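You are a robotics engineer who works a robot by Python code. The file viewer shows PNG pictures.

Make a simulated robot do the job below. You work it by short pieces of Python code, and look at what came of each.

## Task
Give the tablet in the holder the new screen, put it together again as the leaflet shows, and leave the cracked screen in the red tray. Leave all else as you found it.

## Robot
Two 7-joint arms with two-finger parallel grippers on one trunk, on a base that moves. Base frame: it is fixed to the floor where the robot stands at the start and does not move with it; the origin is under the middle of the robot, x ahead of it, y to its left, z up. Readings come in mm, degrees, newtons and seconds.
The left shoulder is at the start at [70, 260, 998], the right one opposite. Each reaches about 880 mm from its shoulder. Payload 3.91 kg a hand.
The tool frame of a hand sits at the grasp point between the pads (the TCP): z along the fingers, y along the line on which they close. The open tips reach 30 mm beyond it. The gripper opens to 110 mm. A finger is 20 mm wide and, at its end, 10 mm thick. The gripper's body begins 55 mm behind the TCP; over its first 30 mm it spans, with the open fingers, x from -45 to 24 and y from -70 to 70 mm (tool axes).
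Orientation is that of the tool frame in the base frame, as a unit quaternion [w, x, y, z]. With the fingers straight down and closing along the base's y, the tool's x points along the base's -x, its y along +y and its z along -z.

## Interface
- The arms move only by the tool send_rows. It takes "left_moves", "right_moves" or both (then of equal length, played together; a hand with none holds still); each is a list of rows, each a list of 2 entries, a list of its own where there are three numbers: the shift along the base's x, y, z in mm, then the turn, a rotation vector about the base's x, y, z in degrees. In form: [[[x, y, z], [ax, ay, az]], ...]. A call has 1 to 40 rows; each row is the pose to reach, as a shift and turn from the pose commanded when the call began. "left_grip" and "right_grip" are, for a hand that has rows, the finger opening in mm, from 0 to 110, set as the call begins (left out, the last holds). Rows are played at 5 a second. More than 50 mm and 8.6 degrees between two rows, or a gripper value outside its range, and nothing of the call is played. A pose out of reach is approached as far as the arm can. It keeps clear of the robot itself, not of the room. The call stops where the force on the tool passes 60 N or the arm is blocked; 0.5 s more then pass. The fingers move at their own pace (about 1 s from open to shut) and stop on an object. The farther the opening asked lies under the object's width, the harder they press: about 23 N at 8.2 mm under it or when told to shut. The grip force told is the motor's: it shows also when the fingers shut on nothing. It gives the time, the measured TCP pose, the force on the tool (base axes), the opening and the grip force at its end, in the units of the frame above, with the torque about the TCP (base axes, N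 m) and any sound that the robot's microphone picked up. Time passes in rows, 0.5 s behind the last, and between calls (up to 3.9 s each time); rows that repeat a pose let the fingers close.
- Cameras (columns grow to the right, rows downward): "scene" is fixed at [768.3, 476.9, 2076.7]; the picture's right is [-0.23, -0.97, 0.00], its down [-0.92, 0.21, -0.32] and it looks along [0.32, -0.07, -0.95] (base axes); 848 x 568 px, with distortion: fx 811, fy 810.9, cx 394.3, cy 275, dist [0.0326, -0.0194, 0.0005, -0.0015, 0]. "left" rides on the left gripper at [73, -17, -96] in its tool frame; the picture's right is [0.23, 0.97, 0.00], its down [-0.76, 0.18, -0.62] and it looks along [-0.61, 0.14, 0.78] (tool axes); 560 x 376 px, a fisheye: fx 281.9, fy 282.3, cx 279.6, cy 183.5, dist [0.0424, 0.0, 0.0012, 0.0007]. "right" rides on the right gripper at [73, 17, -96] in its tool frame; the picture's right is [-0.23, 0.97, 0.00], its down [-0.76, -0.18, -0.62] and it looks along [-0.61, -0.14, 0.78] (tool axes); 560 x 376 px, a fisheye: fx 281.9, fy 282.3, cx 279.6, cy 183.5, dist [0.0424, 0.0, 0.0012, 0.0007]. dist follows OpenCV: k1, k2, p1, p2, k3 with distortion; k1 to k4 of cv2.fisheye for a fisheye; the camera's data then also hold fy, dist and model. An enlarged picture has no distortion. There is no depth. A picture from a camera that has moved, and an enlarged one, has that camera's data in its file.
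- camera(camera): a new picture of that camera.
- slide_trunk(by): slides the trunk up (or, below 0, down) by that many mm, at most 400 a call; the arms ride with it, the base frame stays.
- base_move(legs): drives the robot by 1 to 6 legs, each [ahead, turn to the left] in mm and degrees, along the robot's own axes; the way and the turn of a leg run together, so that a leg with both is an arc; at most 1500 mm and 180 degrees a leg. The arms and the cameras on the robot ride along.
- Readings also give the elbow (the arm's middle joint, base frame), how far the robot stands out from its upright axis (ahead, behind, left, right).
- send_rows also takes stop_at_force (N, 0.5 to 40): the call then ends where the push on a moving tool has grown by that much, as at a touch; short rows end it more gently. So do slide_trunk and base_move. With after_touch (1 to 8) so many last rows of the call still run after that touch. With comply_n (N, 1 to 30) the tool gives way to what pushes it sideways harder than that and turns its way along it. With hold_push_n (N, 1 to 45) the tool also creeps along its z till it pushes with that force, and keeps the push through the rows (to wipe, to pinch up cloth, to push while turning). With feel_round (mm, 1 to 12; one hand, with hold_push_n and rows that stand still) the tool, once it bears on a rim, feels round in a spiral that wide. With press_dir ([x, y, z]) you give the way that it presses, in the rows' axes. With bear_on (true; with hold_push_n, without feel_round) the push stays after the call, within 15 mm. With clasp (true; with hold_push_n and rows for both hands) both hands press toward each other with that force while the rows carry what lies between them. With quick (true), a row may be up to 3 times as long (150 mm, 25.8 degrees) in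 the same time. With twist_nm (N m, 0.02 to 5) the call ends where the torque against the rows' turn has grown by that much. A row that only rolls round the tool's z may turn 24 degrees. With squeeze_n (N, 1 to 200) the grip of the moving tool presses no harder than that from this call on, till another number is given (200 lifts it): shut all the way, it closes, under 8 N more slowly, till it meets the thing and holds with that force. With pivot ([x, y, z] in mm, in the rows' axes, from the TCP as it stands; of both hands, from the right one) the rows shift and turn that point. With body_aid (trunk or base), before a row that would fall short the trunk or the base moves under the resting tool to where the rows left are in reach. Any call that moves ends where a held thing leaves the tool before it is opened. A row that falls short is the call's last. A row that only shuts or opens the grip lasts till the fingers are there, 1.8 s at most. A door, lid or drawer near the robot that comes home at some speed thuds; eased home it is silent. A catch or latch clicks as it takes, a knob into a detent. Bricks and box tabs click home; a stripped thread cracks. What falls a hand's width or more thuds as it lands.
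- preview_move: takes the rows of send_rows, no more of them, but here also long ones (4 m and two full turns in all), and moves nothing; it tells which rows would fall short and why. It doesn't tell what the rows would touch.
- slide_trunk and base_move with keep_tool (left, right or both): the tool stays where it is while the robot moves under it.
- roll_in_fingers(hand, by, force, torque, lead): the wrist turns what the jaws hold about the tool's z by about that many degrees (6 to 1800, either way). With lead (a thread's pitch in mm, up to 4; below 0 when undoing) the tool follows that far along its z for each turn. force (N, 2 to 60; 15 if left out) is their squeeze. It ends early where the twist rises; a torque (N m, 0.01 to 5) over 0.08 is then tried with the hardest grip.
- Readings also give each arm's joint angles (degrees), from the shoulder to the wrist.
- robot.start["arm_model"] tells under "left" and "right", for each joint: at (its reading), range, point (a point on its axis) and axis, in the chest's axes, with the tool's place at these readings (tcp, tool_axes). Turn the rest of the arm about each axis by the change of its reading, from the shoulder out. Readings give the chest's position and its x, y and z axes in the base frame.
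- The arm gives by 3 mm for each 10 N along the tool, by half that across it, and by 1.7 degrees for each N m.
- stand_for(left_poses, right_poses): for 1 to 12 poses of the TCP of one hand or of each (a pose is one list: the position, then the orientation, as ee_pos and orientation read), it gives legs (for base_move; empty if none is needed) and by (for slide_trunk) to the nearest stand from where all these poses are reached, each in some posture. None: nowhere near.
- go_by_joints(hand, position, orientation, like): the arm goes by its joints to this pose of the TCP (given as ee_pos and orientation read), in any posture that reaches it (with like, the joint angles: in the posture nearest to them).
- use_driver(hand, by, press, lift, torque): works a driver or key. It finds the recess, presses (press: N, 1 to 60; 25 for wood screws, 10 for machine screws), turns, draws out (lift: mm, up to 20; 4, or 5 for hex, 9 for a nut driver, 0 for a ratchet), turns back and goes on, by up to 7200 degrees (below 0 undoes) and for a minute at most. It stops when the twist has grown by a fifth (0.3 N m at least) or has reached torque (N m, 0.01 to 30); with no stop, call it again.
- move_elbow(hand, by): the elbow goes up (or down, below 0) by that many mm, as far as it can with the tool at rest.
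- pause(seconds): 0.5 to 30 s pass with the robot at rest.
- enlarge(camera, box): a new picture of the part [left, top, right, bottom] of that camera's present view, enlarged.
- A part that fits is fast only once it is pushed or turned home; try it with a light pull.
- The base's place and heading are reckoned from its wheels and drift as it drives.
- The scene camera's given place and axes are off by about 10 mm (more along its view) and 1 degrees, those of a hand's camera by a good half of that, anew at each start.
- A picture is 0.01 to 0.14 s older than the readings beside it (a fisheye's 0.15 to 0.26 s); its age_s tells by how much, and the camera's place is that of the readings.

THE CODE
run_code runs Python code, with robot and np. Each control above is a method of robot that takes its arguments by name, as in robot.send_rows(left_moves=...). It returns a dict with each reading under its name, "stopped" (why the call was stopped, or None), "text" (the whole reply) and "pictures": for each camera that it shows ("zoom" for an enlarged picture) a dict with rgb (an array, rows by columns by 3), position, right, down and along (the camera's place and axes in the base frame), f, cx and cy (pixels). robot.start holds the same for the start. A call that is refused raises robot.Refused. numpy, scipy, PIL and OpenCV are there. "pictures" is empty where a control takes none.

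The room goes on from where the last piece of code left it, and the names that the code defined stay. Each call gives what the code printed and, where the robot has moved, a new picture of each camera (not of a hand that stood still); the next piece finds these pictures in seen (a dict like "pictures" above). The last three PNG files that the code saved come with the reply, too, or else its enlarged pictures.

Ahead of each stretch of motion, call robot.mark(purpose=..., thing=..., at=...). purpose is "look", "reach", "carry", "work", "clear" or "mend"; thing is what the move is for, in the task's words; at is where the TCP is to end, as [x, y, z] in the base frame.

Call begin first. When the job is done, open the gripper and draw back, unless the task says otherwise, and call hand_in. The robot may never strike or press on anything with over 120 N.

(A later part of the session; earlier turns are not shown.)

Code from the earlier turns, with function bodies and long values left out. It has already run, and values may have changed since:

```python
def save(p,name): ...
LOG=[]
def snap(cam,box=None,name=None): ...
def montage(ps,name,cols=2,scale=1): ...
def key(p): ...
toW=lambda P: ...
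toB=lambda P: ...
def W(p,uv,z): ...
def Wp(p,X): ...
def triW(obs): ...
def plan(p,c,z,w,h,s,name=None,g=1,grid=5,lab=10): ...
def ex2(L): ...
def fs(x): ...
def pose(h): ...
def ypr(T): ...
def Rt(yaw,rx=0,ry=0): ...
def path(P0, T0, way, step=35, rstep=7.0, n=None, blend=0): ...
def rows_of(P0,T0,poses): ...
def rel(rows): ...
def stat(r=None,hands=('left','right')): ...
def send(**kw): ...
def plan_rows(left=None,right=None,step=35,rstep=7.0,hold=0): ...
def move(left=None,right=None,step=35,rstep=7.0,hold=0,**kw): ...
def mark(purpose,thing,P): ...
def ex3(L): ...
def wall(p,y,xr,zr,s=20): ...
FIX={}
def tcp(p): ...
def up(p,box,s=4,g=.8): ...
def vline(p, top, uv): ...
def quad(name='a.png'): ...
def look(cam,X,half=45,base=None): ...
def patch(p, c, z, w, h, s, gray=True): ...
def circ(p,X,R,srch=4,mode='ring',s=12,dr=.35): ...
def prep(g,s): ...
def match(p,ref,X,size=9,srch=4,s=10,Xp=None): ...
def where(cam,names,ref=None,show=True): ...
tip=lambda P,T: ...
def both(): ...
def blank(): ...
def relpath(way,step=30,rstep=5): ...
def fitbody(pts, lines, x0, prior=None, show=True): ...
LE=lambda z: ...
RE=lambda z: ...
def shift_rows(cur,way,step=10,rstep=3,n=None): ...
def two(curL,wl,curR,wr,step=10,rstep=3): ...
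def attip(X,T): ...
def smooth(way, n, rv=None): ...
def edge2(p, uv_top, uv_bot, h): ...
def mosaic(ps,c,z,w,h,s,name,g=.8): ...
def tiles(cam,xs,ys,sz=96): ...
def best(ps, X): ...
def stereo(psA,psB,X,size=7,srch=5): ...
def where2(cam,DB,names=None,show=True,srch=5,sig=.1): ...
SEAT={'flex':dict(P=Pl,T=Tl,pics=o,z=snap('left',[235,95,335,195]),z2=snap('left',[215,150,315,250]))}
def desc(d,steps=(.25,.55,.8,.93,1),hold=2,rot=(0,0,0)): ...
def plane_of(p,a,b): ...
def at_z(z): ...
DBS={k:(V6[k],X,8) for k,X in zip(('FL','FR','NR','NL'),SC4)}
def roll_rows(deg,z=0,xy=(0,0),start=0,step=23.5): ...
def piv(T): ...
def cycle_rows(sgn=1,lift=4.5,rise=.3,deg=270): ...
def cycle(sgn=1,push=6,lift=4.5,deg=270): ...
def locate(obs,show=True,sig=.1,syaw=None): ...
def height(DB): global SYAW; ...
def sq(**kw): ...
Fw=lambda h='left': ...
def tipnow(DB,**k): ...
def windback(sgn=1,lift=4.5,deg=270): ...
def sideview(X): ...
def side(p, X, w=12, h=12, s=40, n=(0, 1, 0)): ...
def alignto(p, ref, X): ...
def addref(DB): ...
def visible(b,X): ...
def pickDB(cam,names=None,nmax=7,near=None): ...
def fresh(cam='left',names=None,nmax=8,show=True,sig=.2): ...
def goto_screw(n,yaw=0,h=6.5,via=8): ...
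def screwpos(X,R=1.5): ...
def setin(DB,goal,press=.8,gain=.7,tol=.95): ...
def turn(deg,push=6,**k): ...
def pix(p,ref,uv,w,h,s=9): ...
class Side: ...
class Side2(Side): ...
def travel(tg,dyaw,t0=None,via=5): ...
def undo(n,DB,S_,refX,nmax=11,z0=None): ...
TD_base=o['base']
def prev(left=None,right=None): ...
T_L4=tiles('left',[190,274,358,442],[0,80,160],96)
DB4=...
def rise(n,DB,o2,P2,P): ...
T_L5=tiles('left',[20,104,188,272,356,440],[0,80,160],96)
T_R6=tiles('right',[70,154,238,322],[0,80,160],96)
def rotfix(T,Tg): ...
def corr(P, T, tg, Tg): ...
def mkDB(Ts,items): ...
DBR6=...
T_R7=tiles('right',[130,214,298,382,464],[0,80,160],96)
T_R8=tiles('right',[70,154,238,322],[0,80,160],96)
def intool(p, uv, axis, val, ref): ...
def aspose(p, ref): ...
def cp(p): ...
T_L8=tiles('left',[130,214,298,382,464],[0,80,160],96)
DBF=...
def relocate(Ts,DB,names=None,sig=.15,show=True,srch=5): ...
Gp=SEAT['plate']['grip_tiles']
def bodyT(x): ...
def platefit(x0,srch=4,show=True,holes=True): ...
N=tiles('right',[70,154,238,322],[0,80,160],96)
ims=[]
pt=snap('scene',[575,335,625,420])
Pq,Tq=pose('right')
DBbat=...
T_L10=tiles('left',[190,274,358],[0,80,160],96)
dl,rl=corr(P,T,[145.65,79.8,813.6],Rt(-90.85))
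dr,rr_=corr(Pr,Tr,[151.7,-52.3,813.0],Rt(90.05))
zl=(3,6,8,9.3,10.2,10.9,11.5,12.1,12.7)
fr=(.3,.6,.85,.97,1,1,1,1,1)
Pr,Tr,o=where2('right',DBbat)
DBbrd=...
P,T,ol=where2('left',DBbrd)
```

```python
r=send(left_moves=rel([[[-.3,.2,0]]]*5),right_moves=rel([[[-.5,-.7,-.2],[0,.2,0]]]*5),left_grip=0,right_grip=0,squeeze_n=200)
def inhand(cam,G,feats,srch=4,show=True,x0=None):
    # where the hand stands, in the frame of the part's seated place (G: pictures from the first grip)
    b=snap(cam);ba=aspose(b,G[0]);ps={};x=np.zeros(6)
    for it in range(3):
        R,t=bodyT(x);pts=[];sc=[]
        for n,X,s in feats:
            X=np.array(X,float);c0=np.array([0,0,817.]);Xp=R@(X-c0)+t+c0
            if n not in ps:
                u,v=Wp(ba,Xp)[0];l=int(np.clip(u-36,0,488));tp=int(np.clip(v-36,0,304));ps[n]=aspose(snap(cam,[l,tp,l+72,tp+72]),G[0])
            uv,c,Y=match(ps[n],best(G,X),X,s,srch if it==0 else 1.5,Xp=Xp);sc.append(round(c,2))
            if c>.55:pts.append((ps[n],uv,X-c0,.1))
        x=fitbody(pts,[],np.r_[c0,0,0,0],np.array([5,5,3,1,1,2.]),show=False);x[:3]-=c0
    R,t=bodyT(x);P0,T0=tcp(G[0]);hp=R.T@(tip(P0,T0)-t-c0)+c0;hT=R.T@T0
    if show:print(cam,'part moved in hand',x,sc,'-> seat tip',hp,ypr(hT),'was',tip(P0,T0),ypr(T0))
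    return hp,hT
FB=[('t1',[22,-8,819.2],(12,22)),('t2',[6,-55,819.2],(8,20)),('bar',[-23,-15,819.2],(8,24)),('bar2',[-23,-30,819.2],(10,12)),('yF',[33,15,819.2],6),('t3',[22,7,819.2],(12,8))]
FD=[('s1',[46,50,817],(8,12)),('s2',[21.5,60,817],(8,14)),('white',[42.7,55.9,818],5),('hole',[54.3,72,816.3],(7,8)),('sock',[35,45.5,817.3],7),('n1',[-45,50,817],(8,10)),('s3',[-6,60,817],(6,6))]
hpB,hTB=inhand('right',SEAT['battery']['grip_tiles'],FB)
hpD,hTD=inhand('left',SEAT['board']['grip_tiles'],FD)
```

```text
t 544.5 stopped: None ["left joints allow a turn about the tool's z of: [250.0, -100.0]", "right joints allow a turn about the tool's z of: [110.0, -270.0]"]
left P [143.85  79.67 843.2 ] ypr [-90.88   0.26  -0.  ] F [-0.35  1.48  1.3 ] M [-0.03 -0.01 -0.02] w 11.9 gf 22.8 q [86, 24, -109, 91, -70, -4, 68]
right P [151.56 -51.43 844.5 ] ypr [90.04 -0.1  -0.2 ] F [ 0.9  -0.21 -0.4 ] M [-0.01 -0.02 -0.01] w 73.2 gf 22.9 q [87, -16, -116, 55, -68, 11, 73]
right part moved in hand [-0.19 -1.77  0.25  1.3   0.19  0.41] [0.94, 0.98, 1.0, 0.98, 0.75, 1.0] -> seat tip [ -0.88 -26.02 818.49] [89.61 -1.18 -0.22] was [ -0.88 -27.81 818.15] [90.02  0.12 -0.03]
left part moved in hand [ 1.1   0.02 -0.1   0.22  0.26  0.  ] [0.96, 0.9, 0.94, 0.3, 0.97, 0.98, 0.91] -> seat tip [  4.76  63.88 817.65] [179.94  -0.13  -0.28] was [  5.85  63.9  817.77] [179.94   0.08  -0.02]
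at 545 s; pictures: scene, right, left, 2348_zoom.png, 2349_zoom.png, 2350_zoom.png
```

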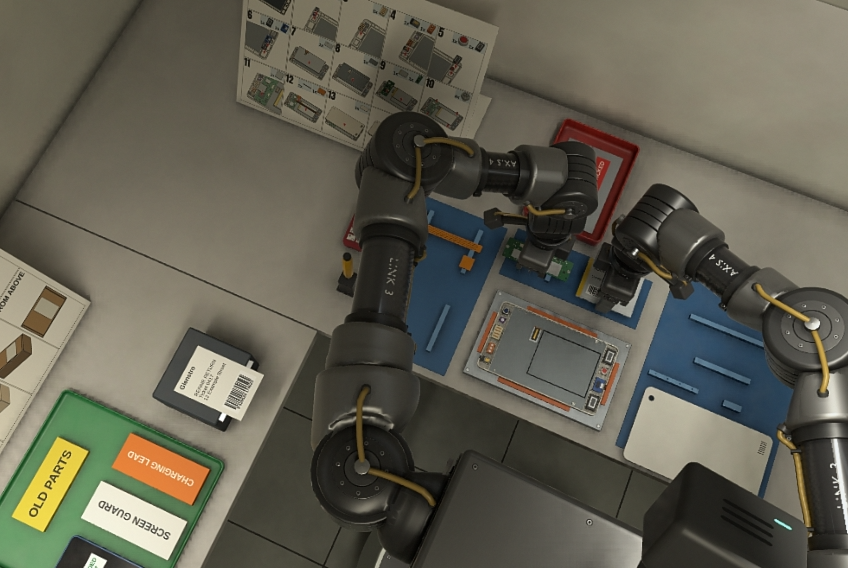

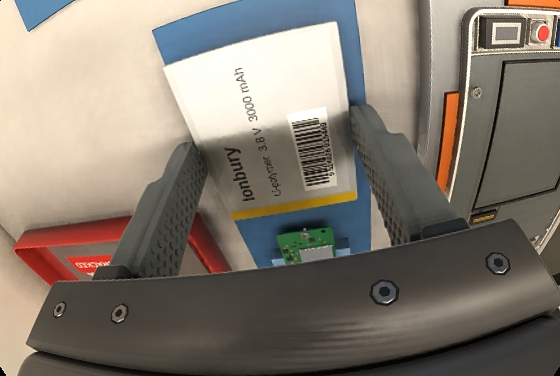

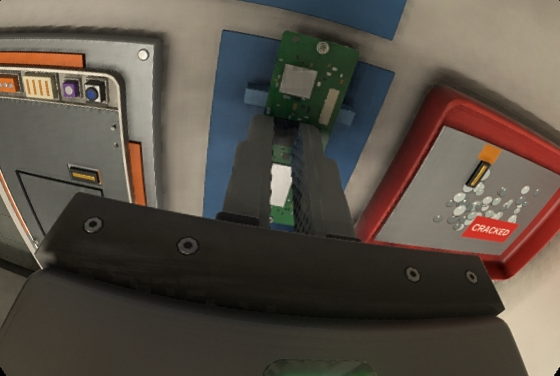

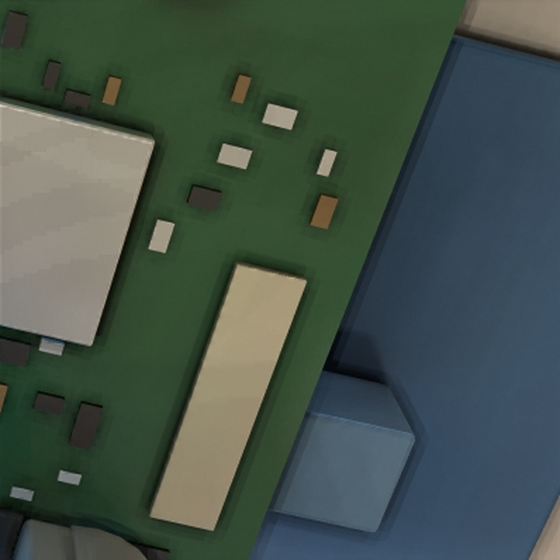

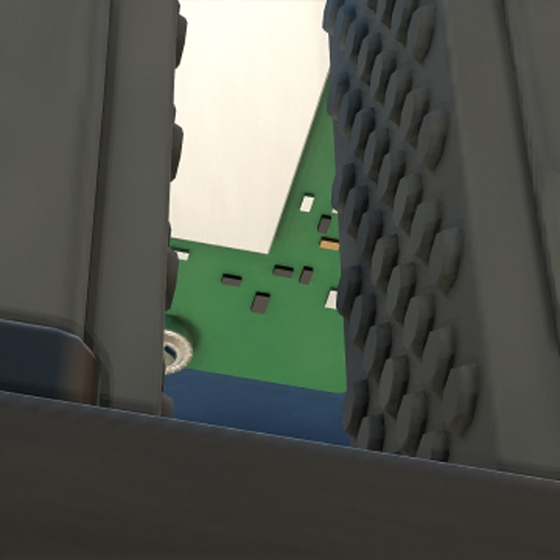

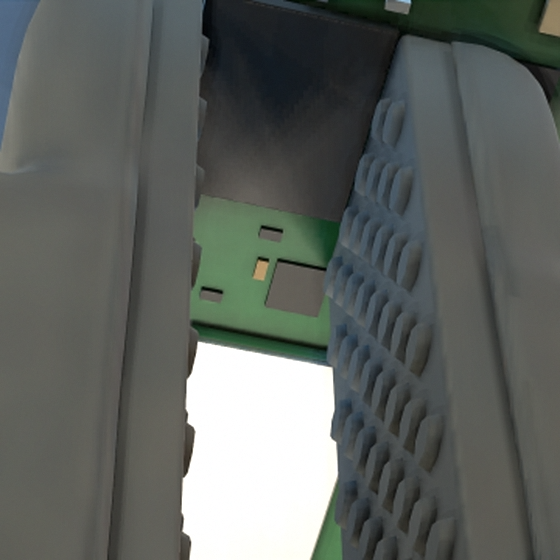

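```python
Pr,Tr,o=where2('right',DBbat,show=False)
d=np.array([-.88,-26.4,825.2])-tip(Pr,Tr)
mark('carry','battery back into its bay',[-.88,-26.4,848.2])
rows=smooth([([0,0,9],[0,0,0],2.4),([-14,2,18],[0,0,0],1.4),(d*[.93,.93,0]+[0,0,18],[0,0,0]),(d,[0,0,0],2)],16)
r=send(right_moves=rows+[rows[-1]]*3)
FB=[('t1',[22,-8,819.2],(12,22)),('t2',[6,-55,819.2],(8,20)),('bar',[-23,-15,819.2],(8,24)),('bar2',[-23,-30,819.2],(10,12)),('t3',[22,7,819.2],(12,8)),('t4',[6,-10,819.2],(8,20))]
hpB,hTB=inhand('right',SEAT['battery']['grip_tiles'],FB)
Pr,Tr,o=where2('right',DBR6,['spkF','red','usb','bFR'])
print('err',tip(Pr,Tr)-hpB,rotfix(hTB,Tr))
montage([snap('right'),look('left',np.array([30,15,820]),30)],'a.png')
```

```text
t 548.4 stopped: None ["right joints allow a turn about the tool's z of: [70.0, -280.0]"]
right P [ -1.33 -25.38 856.2 ] ypr [90.15 -0.31  0.15] F [-0.02 -0.14 -1.  ] M [-0.02 -0.   -0.02] w 73.2 gf 23.4 q [90, -15, -110, 92, -71, -1, 106]
right part moved in hand [-0.07 -2.02  0.05  0.03  0.15  0.07] [0.94, 1.0, 1.0, 1.0, 1.0, 1.0] -> seat tip [ -0.85 -25.79 818.11] [89.95  0.09 -0.18] was [ -0.88 -27.81 818.15] [90.02  0.12 -0.03]
right TCP [ -0.17 -25.5  854.26] ypr [90.09 -0.21  0.05] tip [ -0.2  -25.61 824.26] corr [ 0.02  0.01  0.05  1.73 -1.46 -3.45] res [0.26 0.14 0.17]
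  ncc {'spkF': 0.96, 'red': 0.89, 'bFR': 0.97}
err [0.64 0.18 6.15] [-0.3   0.23  0.14]
at 548 s; pictures: scene, right, a.png
```

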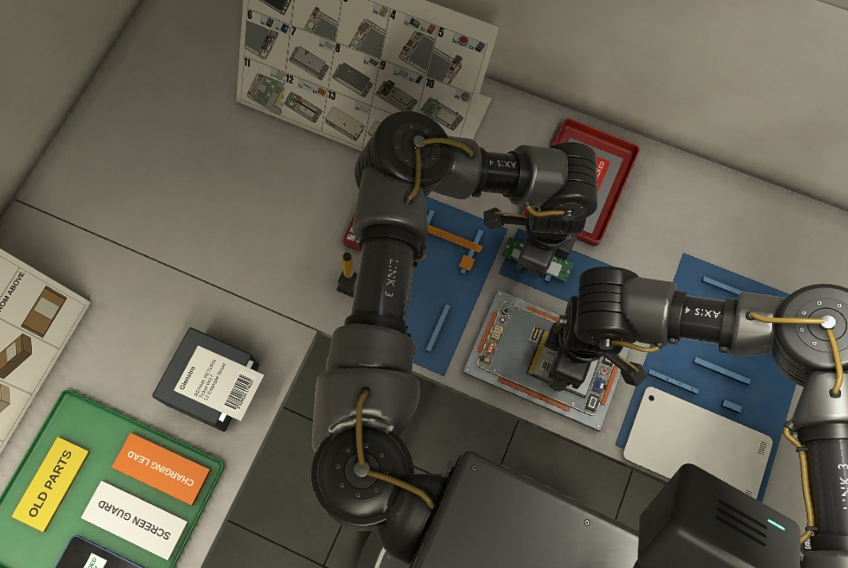

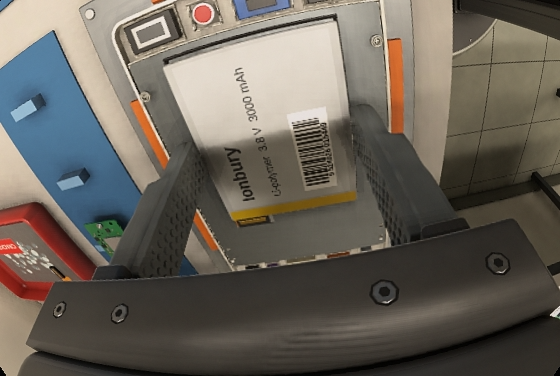

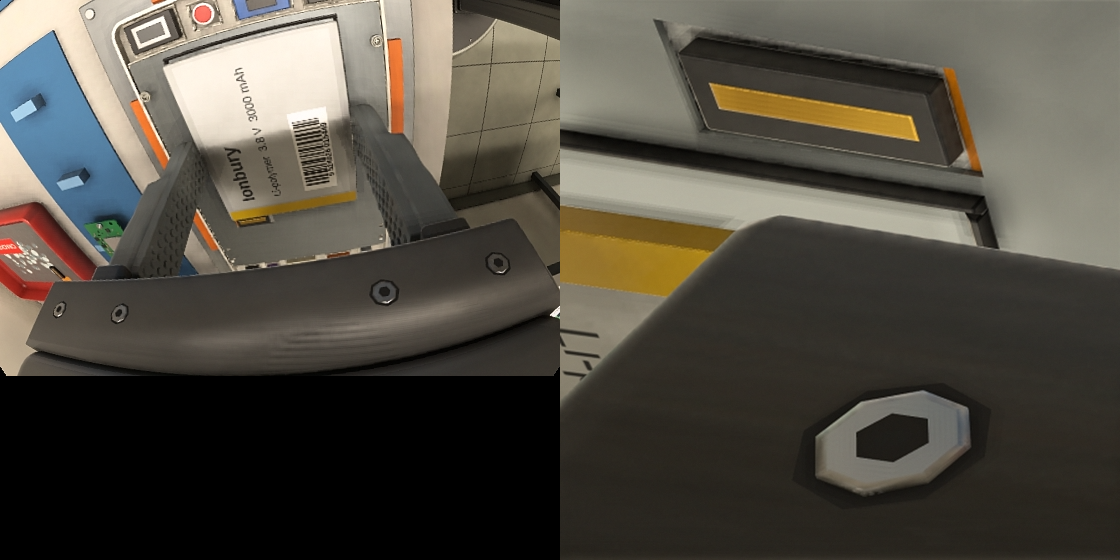

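```python
r=send(right_moves=rel([[[-.45*g,0,-z],[.2*g,-.15*g,-.08*g]] for z,g in ((1,.7),(2.4,1),(3.6,1),(4.6,1),(5.4,1),(6.1,1),(6.7,1),(7.3,1),(7.9,1))]),stop_at_force=4)
Pr,Tr,o=where2('right',DBR6,['spkF','red','usb','sFR','sNR'])
print('err',tip(Pr,Tr)-hpB,rotfix(hTB,Tr));h2=inhand('right',SEAT['battery']['grip_tiles'],FB)
N=tiles('right',[70,154,238,322],[0,80,160],96);ims=[]
for Ts in (T_R6,N):
    for X in ([36,-73,817.2],[-37,-73,817.2],[36,20,817.2],[-37,20,817.2]): ims.append(plan(best(Ts,np.array(X)),X[:2],X[2],14,14,20,None,.7,1,5))
montage(ims,'a.png',4)
```

```text
t 550.6 stopped: None ["right joints allow a turn about the tool's z of: [70.0, -280.0]"]
right P [ -2.86 -25.51 850.  ] ypr [90.15 -0.05 -0.36] F [0.04 0.28 2.9 ] M [ 0.01  0.14 -0.05] w 73.2 gf 23.0 q [89, -15, -110, 92, -70, -2, 106]
right TCP [ -1.21 -25.8  849.13] ypr [90.11 -0.   -0.3 ] tip [ -1.05 -25.81 819.13] corr [-0.04  0.06  0.09  1.14 -0.01 -1.96] res [0.15 0.23 0.4  0.09]
  ncc {'spkF': 0.99, 'red': 0.9, 'sFR': 0.96, 'sNR': 0.93}
err [-0.2  -0.01  1.02] [-0.09 -0.13  0.16]
right part moved in hand [-0.06 -2.01 -0.11 -0.25  0.22  0.05] [0.94, 1.0, 1.0, 1.0, 1.0, 1.0] -> seat tip [ -0.85 -25.81 818.15] [89.97  0.36 -0.25] was [ -0.88 -27.81 818.15] [90.02  0.12 -0.03]
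at 551 s; pictures: scene, right, a.png
```

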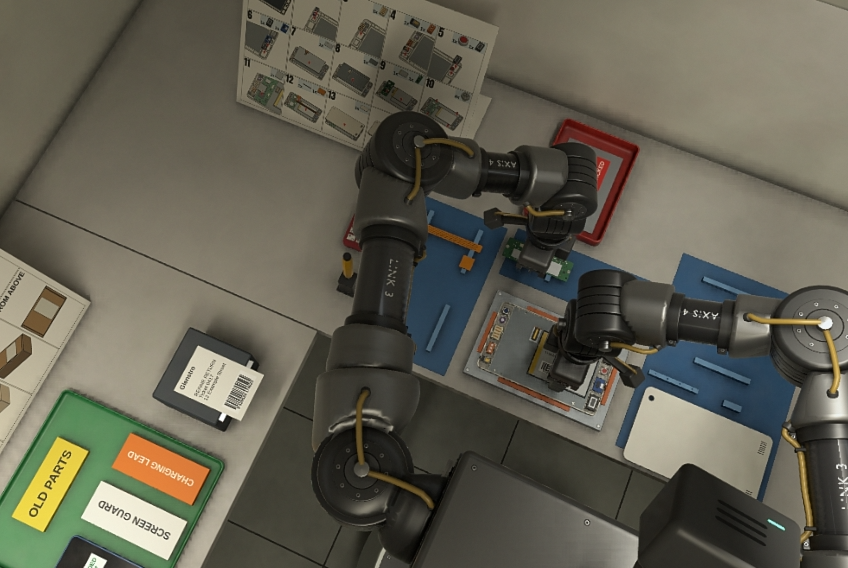

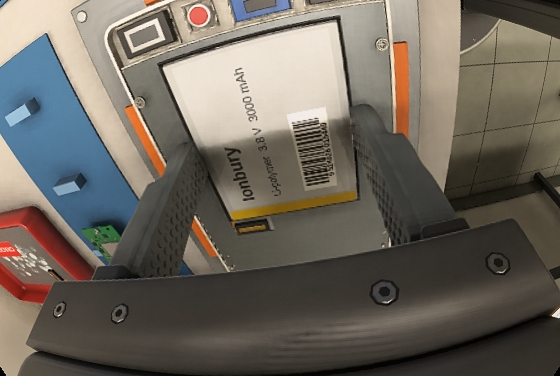

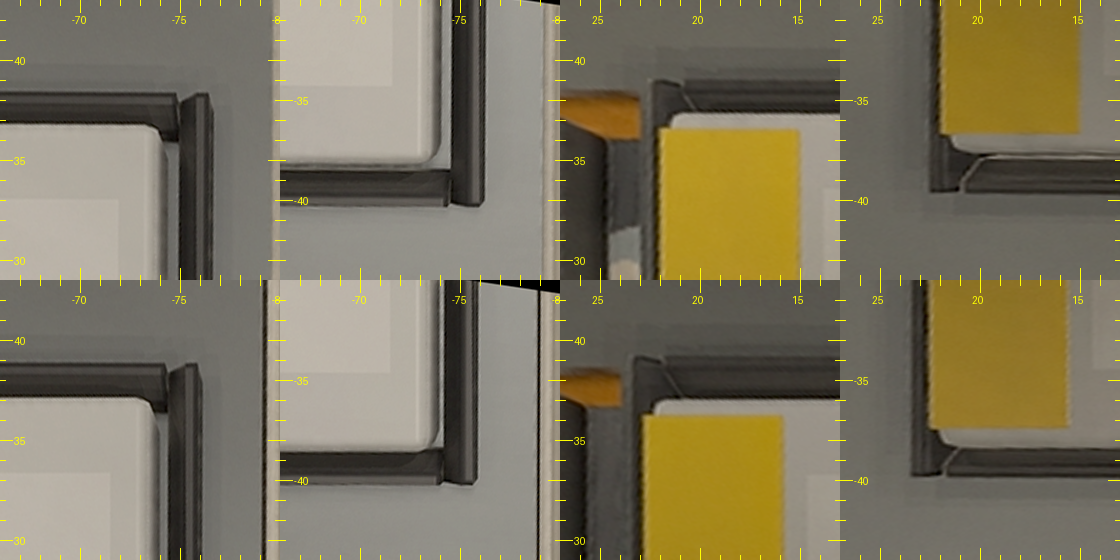

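```python
mark('clear','battery',[1.3,-285,899])
send(right_moves=rel([[[0,0,.5]],[[0,0,1]]]),right_grip=84)
P,T,ol=where2('left',DBbrd,show=False)
TGd=hpD.copy();TTd=Rt(179.94,.05,-.05)
d,rv=corr(P,T,TGd+[0,0,8],TTd);rv=np.array([0,0,rv[2]]);print(d,rv)
ll=smooth([([0,0,9],rv*0,2.5),([-10,-1,19],rv*.06,1.4),(d*[.93,.93,0]+[0,0,19],rv*.97),(d,rv,2)],21)
Pq,Tq=pose('right')
ps=path(Pq,Tq,[(Pq+[0,0,16],Rt(90),8),(np.array([0,-90,885.]),Rt(90,7)),(np.array([1.3,-285,899.]),Rt(90,25))],30,7,15);rr=rows_of(Pq,Tq,ps);rr+=[rr[-1]]*(24-len(rr))
mark('carry','main board back onto its pins',TGd+[0,0,30])
r=send(left_moves=ll+[ll[-1]]*3,right_moves=rr)
hpD,hTD=inhand('left',SEAT['board']['grip_tiles'],FD)
DB4f={k:DB4[k] for k in ['purple','cam']};DB4f.update(mkDB(T_L4,[('dots',[-24,88.6,817.2],(8,16)),('spkF',[40,-89.5,817.4],(10,16)),('cFL',[56,96,817],9),('rimFL',[38.8,21.5,817.2],4)]))
P,T,o=where2('left',DB4f);print('err',tip(P,T)-hpD,rotfix(hTD,T))
montage([look('left',np.array([54,64,822]),25),look('right',np.array([-55,64,820]),12)],'a.png')
```

```text
t 551.4 stopped: None ["right joints allow a turn about the tool's z of: [70.0, -280.0]"]
right P [ -1.82 -25.74 848.  ] ypr [90.15 -0.   -0.26] F [-0.08  0.44  0.  ] M [0. 0. 0.] w 84.0 gf 0.0 q [89, -15, -110, 92, -70, -2, 105]
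[-141.1   -15.02   12.37] [  0.     0.   -89.29]
t 556.3 stopped: None ["left joints allow a turn about the tool's z of: [180.0, -160.0]", "right joints allow a turn about the tool's z of: [90.0, -240.0]"]
left P [  3.38  64.44 854.2 ] ypr [179.93   0.22  -0.29] F [ 0.71 -0.97  0.6 ] M [ 0.01 -0.01 -0.01] w 11.9 gf 22.9 q [91, 24, -115, 125, -69, -14, 11]
right P [   3.78 -287.11  900.9 ] ypr [90.11 25.05  0.18] F [-0.08  0.44  0.  ] M [0.01 0.01 0.  ] w 84.0 gf 0.1 q [88, 46, -105, 127, -53, -5, 75]
left part moved in hand [ 1.17  0.03  0.22 -0.09  0.08  0.07] [0.99, 0.94, 1.0, 0.19, 0.99, 0.98, 0.89] -> seat tip [  4.76  63.86 817.66] [179.87   0.18  -0.1 ] was [  5.85  63.9  817.77] [179.94   0.08  -0.02]
left TCP [  3.74  64.07 854.1 ] ypr [-179.82    0.35   -0.17] tip [  3.82  64.25 824.11] corr [ 0.03  0.01  0.13 -0.28 -0.76  1.12] res [0.18 0.18 0.16 0.28]
  ncc {'purple': 0.97, 'cam': 0.99, 'dots': 0.11, 'spkF': 0.2, 'cFL': 0.98, 'rimFL': 0.98}
err [-0.94  0.39  6.44] [ 0.17 -0.06  0.31]
at 556 s; pictures: scene, right, left, a.png
```

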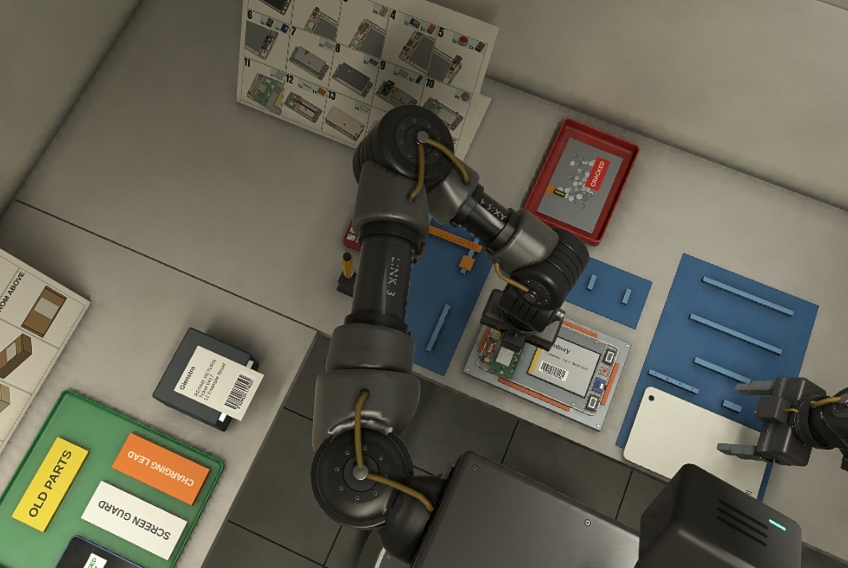

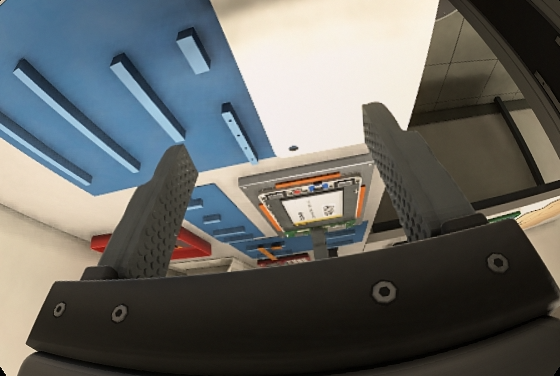

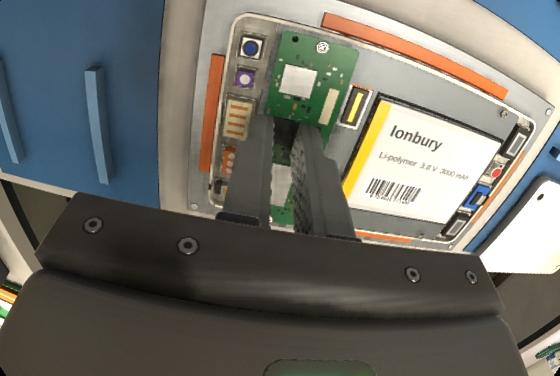

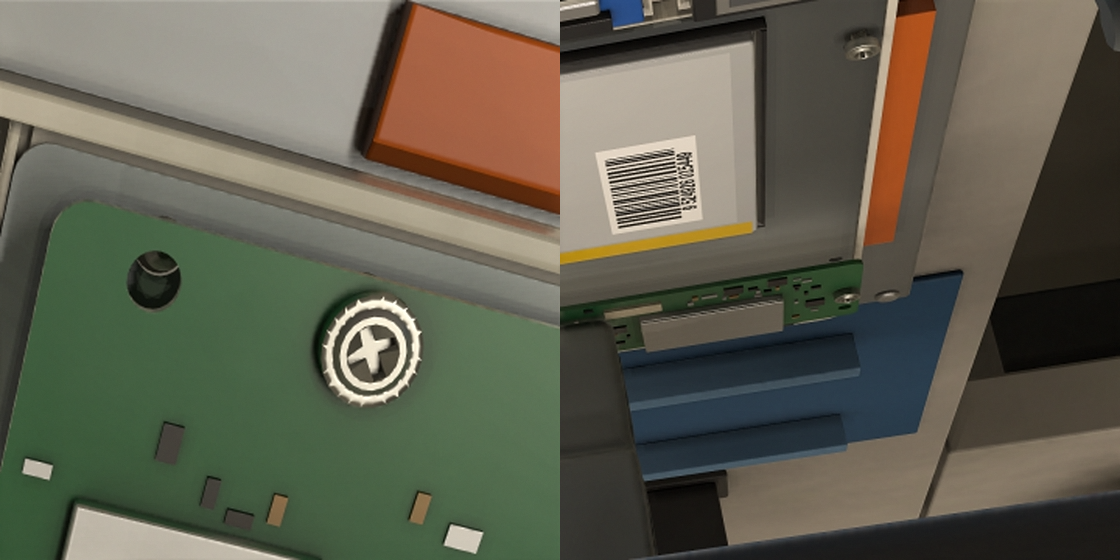

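```python
DBFb={k:DBF[k] for k in ['purple','cam','dots','spkF','usb','red']}
DBFb.update(mkDB(T_L8,[('cFL',[56,96,817],9),('cFR',[56,-96,817],9),('sim',[8,90,817.4],(10,12))]))
def boarderr(show=True):
    FIX.pop(key(snap('left')),None)
    P,T,o=where2('left',DBFb,show=show);z=tip(P,T)[2]-1.35
    t=tip(P,T);X=t+(T@hTD.T)@(np.array([54.2,69.85,816.3])-hpD)
    p=look('left',X,16);a=circ(p,X,1.45,1.2,'dark');yaw=rotfix(hTD,T)
    if show:print('hole pred',X,'seen',a[2],round(a[1],2),'yaw',yaw)
    return P,T,a[2],yaw,p
P,T,h,yaw,p=boarderr()
G=SEAT['board']['grip_tiles'];X=np.array([54.2,69.85,816.3]);print('hole at seat',circ(best(G,X),X,1.45,1.2,'dark')[1:])
montage([plan(p,h[:2],h[2],10,10,30,None,.8,1,5),plan(best(G,X),X[:2],X[2],10,10,30,None,.8,1,5),plan(best(T_L8,X),X[:2],816.3,10,10,30,None,.8,1,5)],'a.png',3)
```

```text
left TCP [  3.77  63.92 853.82] ypr [-179.95    0.37   -0.17] tip [  3.86  64.12 823.82] corr [ 0.06  0.   -0.   -0.23 -1.1   0.85] res [0.13 0.04 0.19 0.18 0.06 0.52 0.25 0.03]
  ncc {'purple': 0.96, 'cam': 0.86, 'dots': 0.81, 'spkF': 0.98, 'usb': 0.84, 'red': 0.37, 'cFL': 0.69, 'cFR': 0.53, 'sim': 0.98}
hole pred [ 53.28  70.26 822.54] seen [ 53.1   70.43 822.54] 0.7 yaw [ 0.19 -0.07  0.18]
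hole at seat (0.13182489573955536, array([ 54.02,  70.03, 816.3 ]))
at 556 s; pictures: a.png
```

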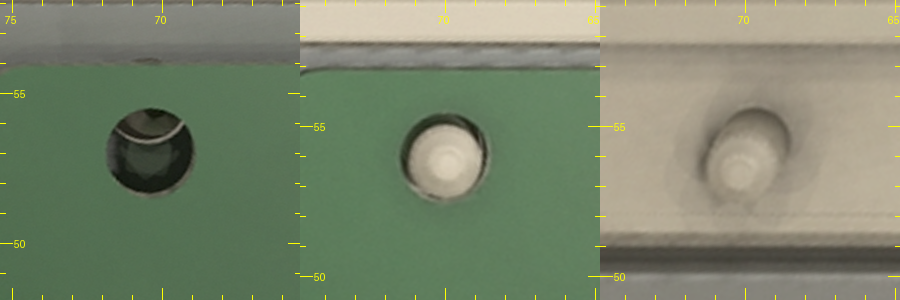

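```python
r=send(left_moves=rel([[[.55*g,-.25*g,-z],[-.1*g,0,-.12*g]] for z,g in ((.8,.7),(1.7,1),(2.3,1),(2.3,1),(2.3,1))]))
P,T,h,yaw,p=boarderr();print('err',tip(P,T)-hpD)
montage([look('left',np.array([54,64,820]),25)],'a.png',1)
```

```text
t 557.4 stopped: None ["left joints allow a turn about the tool's z of: [180.0, -160.0]"]
left P [  5.72  64.81 852.8 ] ypr [179.93   0.25  -0.4 ] F [ 0.54 -0.22  0.7 ] M [ 0.04  0.   -0.01] w 11.9 gf 23.3 q [91, 24, -115, 125, -69, -13, 10]
left TCP [  5.52  63.09 852.66] ypr [-179.96    0.44   -0.21] tip [  5.62  63.32 822.66] corr [ 0.02 -0.    0.1  -0.48 -0.77  0.85] res [0.14 0.05 0.18 0.16 0.04 0.48 0.25 0.04]
  ncc {'purple': 0.96, 'cam': 0.88, 'dots': 0.84, 'spkF': 0.98, 'usb': 0.85, 'red': 0.36, 'cFL': 0.69, 'cFR': 0.55, 'sim': 0.98}
hole pred [ 55.05  69.47 821.42] seen [ 54.86  69.66 821.42] 0.47 yaw [ 0.27 -0.1   0.17]
err [ 0.87 -0.54  5.  ]
at 557 s; pictures: scene, a.png
```

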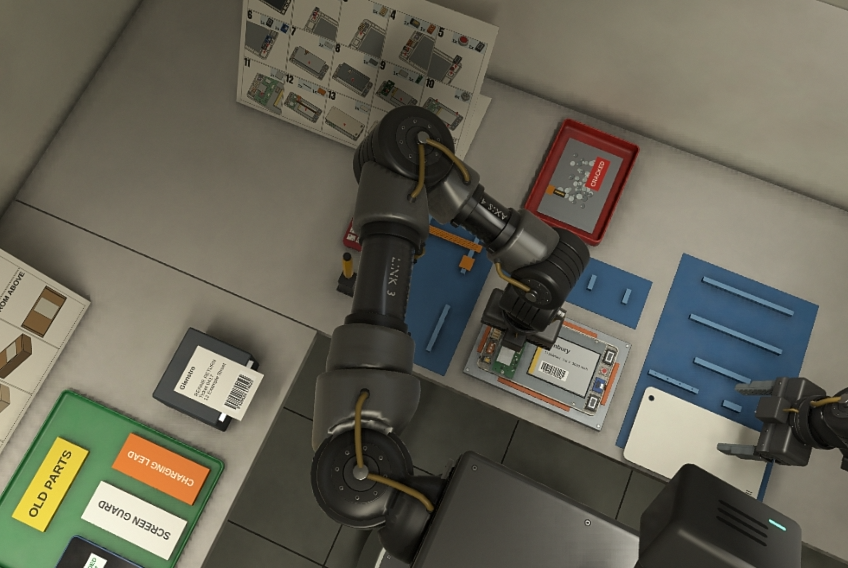

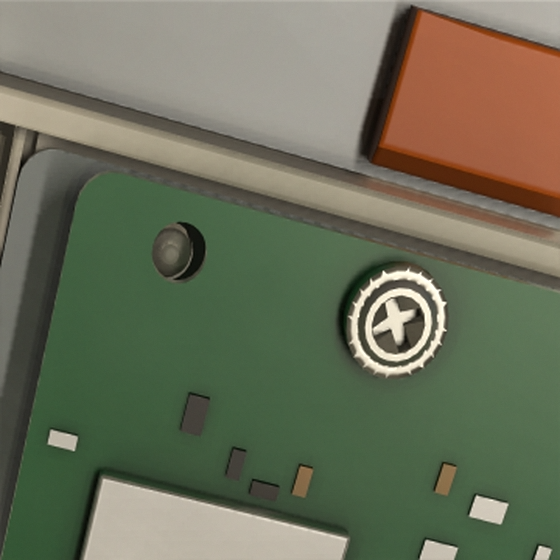

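```python
for k in range(3):
    e=np.array([53.92,69.97+54.6*np.radians(yaw[2])])-h[:2];dz=min(0,hpD[2]+3.9-tip(P,T)[2])
    if np.hypot(*e)<.35:break
    r=send(left_moves=rel([[[e[0]*.55,e[1]*.55,dz*.8],[0,0,-yaw[2]*.5]]]*3))
    P,T,h,yaw,p=boarderr(False);print('hole',h,'yaw',yaw,'err',tip(P,T)-hpD)
montage([look('left',np.array([54,64,820]),25)],'a.png',1)
```

```text
t 558.1 stopped: None ["left joints allow a turn about the tool's z of: [180.0, -160.0]"]
left P [  5.62  63.61 852.7 ] ypr [179.93   0.25  -0.4 ] F [-0.48  0.14  0.4 ] M [-0.04  0.02 -0.01] w 11.9 gf 23.2 q [90, 24, -115, 125, -69, -14, 10]
hole [ 53.81  70.09 820.08] yaw [ 0.22 -0.15  0.18] err [-0.23 -0.09  3.63]
at 558 s; pictures: scene, a.png
```

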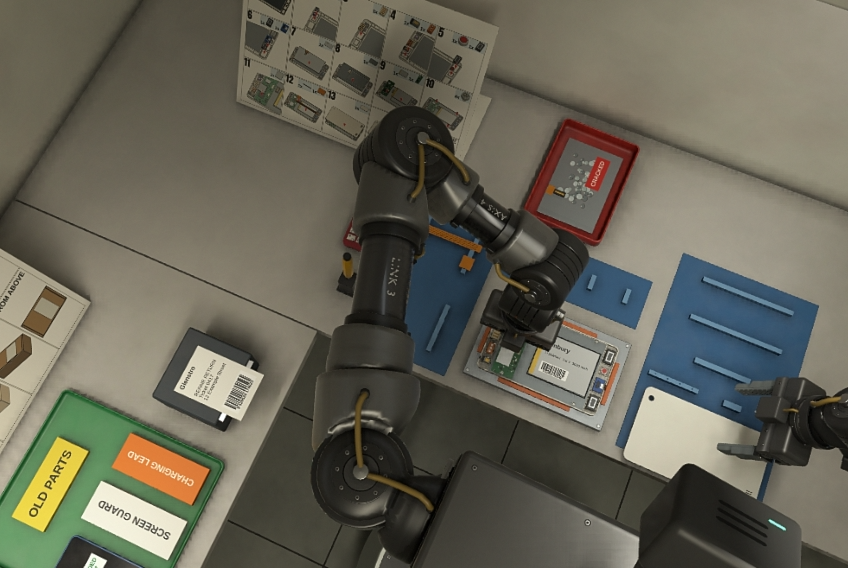

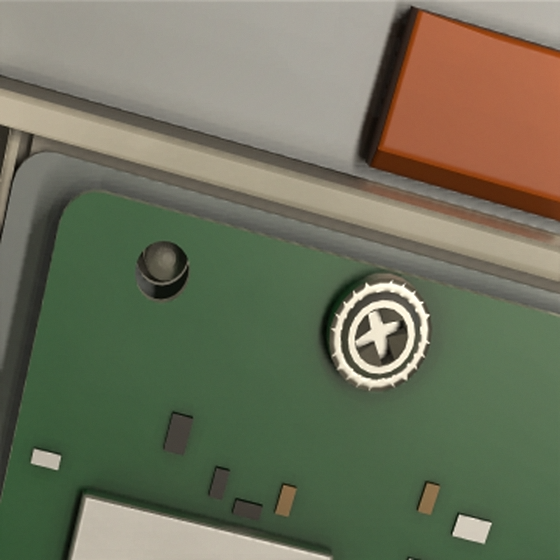

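```python
r=send(left_moves=rel([[[0,0,-z]] for z in (.5,1.1,1.8,2.5,3.2,3.8,4.4,5,5.5)]),stop_at_force=3)
P,T,h,yaw,p=boarderr();print('err',tip(P,T)-hpD);inhand('left',SEAT['board']['grip_tiles'],FD)
montage([look('left',np.array([54,64,817]),25),look('left',np.array([-52,56,817]),20),look('right',np.array([-55,64,817]),12),look('right',np.array([54,64,817]),12)],'a.png',2,.9)
```

```text
t 560.1 stopped: None ["left joints allow a turn about the tool's z of: [180.0, -160.0]"]
left P [  4.61  64.97 848.1 ] ypr [179.93   0.25  -0.4 ] F [0.38 0.16 1.9 ] M [ 0.03 -0.02 -0.02] w 11.9 gf 23.2 q [90, 24, -115, 124, -69, -14, 10]
left TCP [  5.05  63.41 847.88] ypr [-179.95    0.36   -0.16] tip [  5.13  63.59 817.88] corr [ 0.05 -0.   -0.04  0.42  0.16  1.09] res [0.12 0.04 0.18 0.17 0.05 0.47 0.22 0.02]
  ncc {'purple': 0.96, 'cam': 0.87, 'dots': 0.83, 'spkF': 0.98, 'usb': 0.83, 'red': 0.33, 'cFL': 0.69, 'cFR': 0.55, 'sim': 0.98}
hole pred [ 54.56  69.74 816.59] seen [ 55.81  68.49 816.59] 0.07 yaw [ 0.18 -0.06  0.18]
err [ 0.38 -0.27  0.22]
left part moved in hand [ 0.8  -0.07 -1.04  0.49  0.36 -0.05] [0.99, 0.94, 0.99, 0.87, 0.99, 0.98, 0.89] -> seat tip [  5.    63.99 818.3 ] [179.99  -0.41  -0.38] was [  5.85  63.9  817.77] [179.94   0.08  -0.02]
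at 560 s; pictures: scene, left, a.png
```

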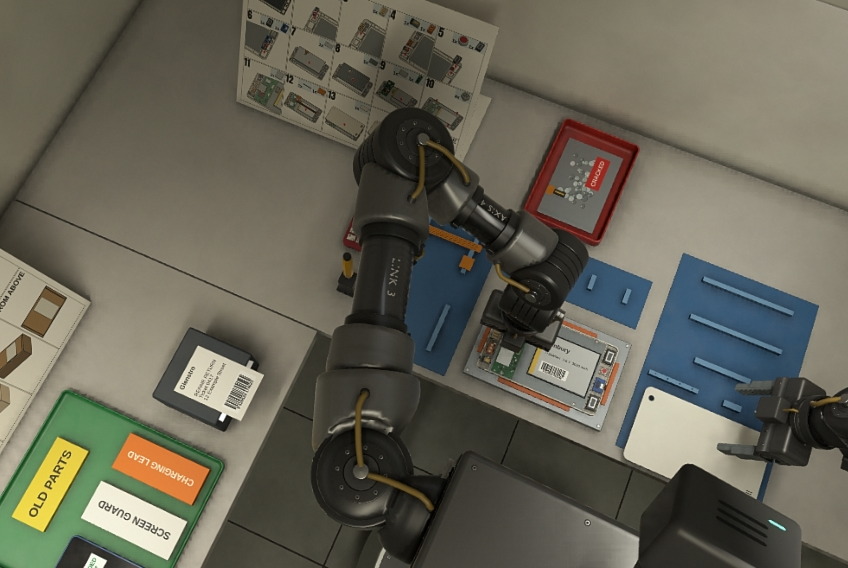

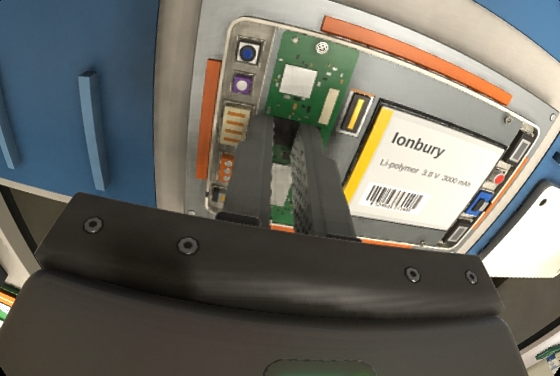

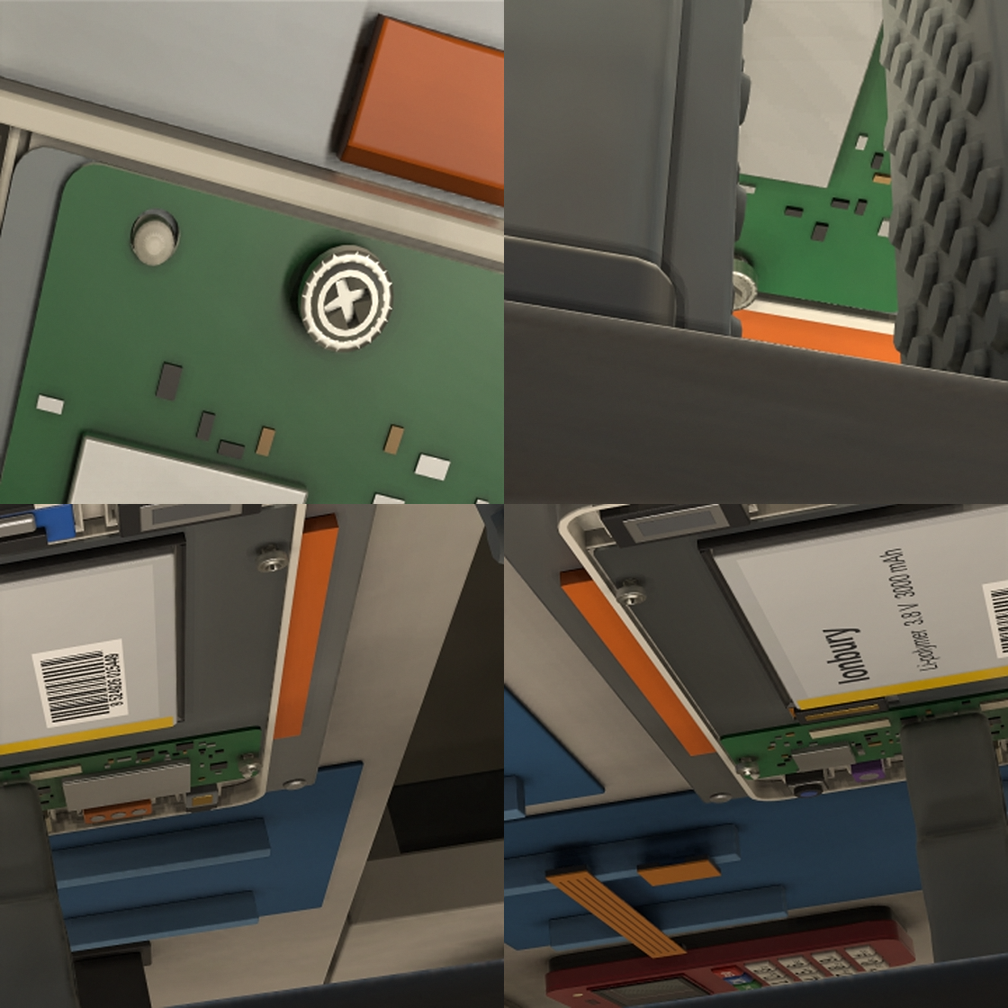

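```python
mark('clear','main board',[6,64,864])
send(left_moves=rel([[[0,0,.3]],[[0,0,.6]]]),left_grip=17)
r=send(left_moves=rel([[[0,0,3]],[[0,0,8]],[[1,0,13]],[[2,0,16]],[[2,0,16]],[[2,0,16]]]))
P,T,o=where2('left',DBFb,['purple','cam','dots','spkF','usb','sim'])
T_L11=tiles('left',[190,274,358,442],[0,80,160],96)
ims=[]
for Ts in (T_L4,T_L11):
    for X in ([54,61,818.5],[-55,57,818.5],[26,38,817]): ims.append(plan(look('left',np.array(X,float),24) if Ts is T_L11 else best(Ts,np.array(X,float)),X[:2],X[2],24,24,16,None,.8,1,5))
montage(ims,'a.png',3)
for i,l in enumerate(LOG):
    if 150<l['clock']<430 and abs(l['left_ft_torque'][2])>.045: print(i,l['clock'],l['left_ft_torque'],l['left_ft_force'][2],l['stopped'])
```

```text
t 561.0 stopped: None ["left joints allow a turn about the tool's z of: [180.0, -160.0]"]
left P [  2.89  63.59 848.3 ] ypr [179.31   0.32  -0.26] F [-0.03  0.72  1.1 ] M [-0.03  0.03  0.  ] w 17.0 gf 0.1 q [89, 23, -116, 123, -68, -15, 9]
t 562.3 stopped: None ["left joints allow a turn about the tool's z of: [180.0, -160.0]"]
left P [  7.22  63.79 863.9 ] ypr [179.31   0.36  -0.37] F [ 0.34 -0.12 -0.2 ] M [-0.    0.02  0.03] w 17.0 gf 0.1 q [91, 24, -115, 124, -69, -13, 10]
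left TCP [  6.81  62.92 863.31] ypr [179.58   0.26  -0.13] tip [  6.88  63.05 833.31] corr [-0.01 -0.02  0.17 -0.63 -0.62  0.65] res [0.23 0.05 0.07 0.11 0.25]
  ncc {'purple': 0.96, 'cam': 0.86, 'dots': 0.05, 'spkF': 0.97, 'usb': 0.87, 'sim': 0.98}
136 390.1 [0.02, 0.03, 0.05] 3.3 None
137 393.6 [0.03, -0.01, 0.07] -0.1 None
at 562 s; pictures: scene, left, a.png
```

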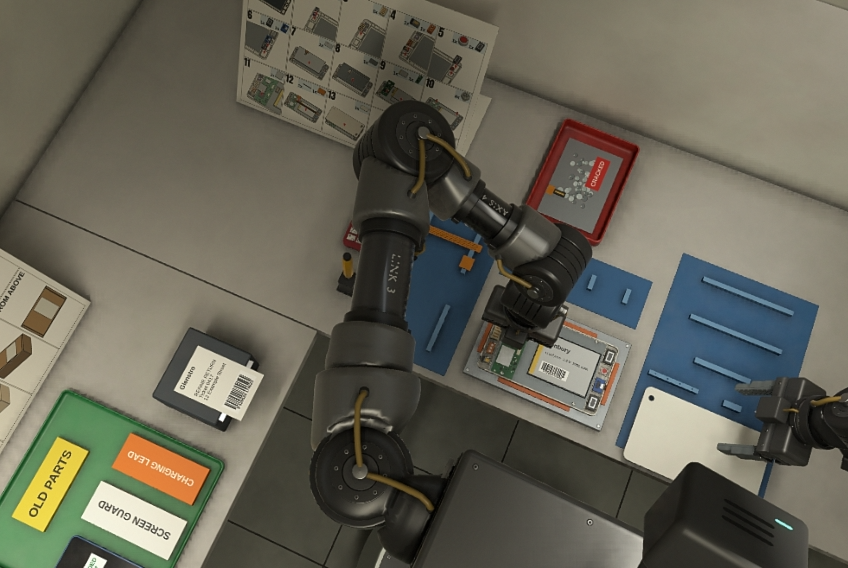

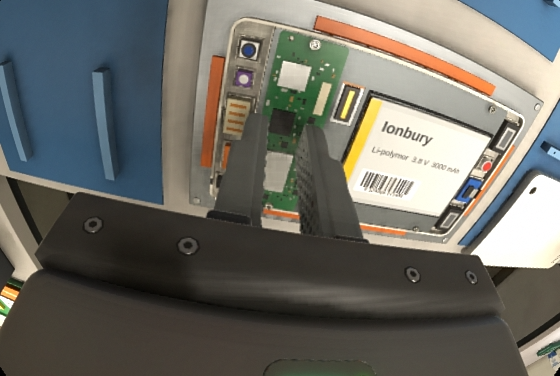

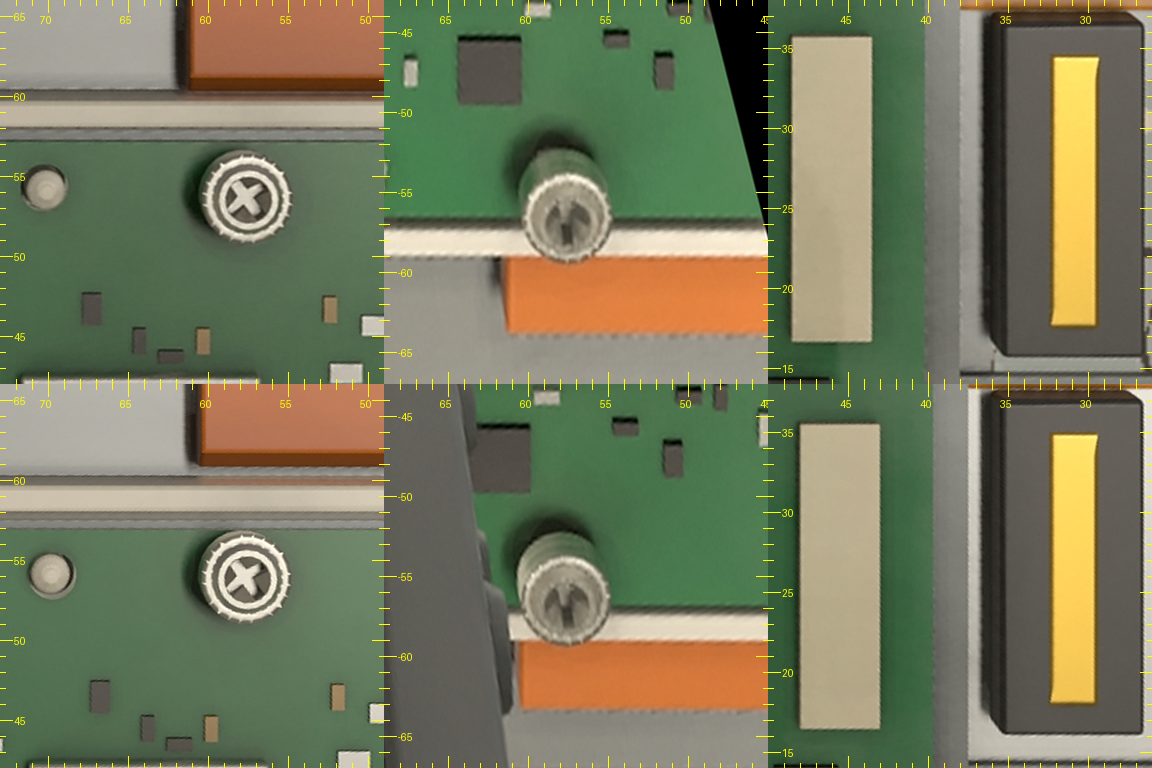

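```python
Pl,Tl=pose('left')
mark('reach','screwdriver',[-14.5,344.5,885])
r=move(left=[(np.array([14,130,884.]),Rt(180)),(np.array([21,300,893.]),Rt(180)),(np.array([21,338,891.]),Rt(180),20),(np.array([17,344.8,889.]),Rt(180),10)],hold=3,step=36,left_grip=28)
print({k:(v[1],v[2]) for k,v in DBS.items()})
b=snap('left');TD2=tiles('left',[214,298,382],[30,110],96)
montage([plan(b,(0,320),800,120,140,5,None,.7,10,20),plan(TD_base,(0,320),800,120,140,5,None,.7,10,20)],'a.png');save(snap('left',[220,70,350,240]),'b.png')
```

```text
t 565.2 stopped: None ["left joints allow a turn about the tool's z of: [130.0, -210.0]"]
left P [ 18.13 346.41 888.8 ] ypr [-179.6    -0.51    0.07] F [-0.58  0.44  0.3 ] M [ 0.02 -0.02 -0.01] w 28.0 gf 0.1 q [98, 69, -118, 116, -69, -6, -42]
{'FL': (array([ 25.96, 302.78, 811.9 ]), 8), 'FR': (array([ 25.54, 147.07, 811.9 ]), 8), 'NR': (array([-74.59, 147.24, 811.9 ]), 8), 'NL': (array([-74.56, 302.72, 811.9 ]), 8), 'con': (array([  2.8, 256.3, 814.8]), (9, 20)), 'label': (array([-44. , 200. , 811.9]), (30, 16)), 'stand': (array([ -2., 334., 838.]), 6), 'hole': (array([-13.44, 345.5 , 838.  ]), 12)}
at 565 s; pictures: scene, left, a.png, b.png
```

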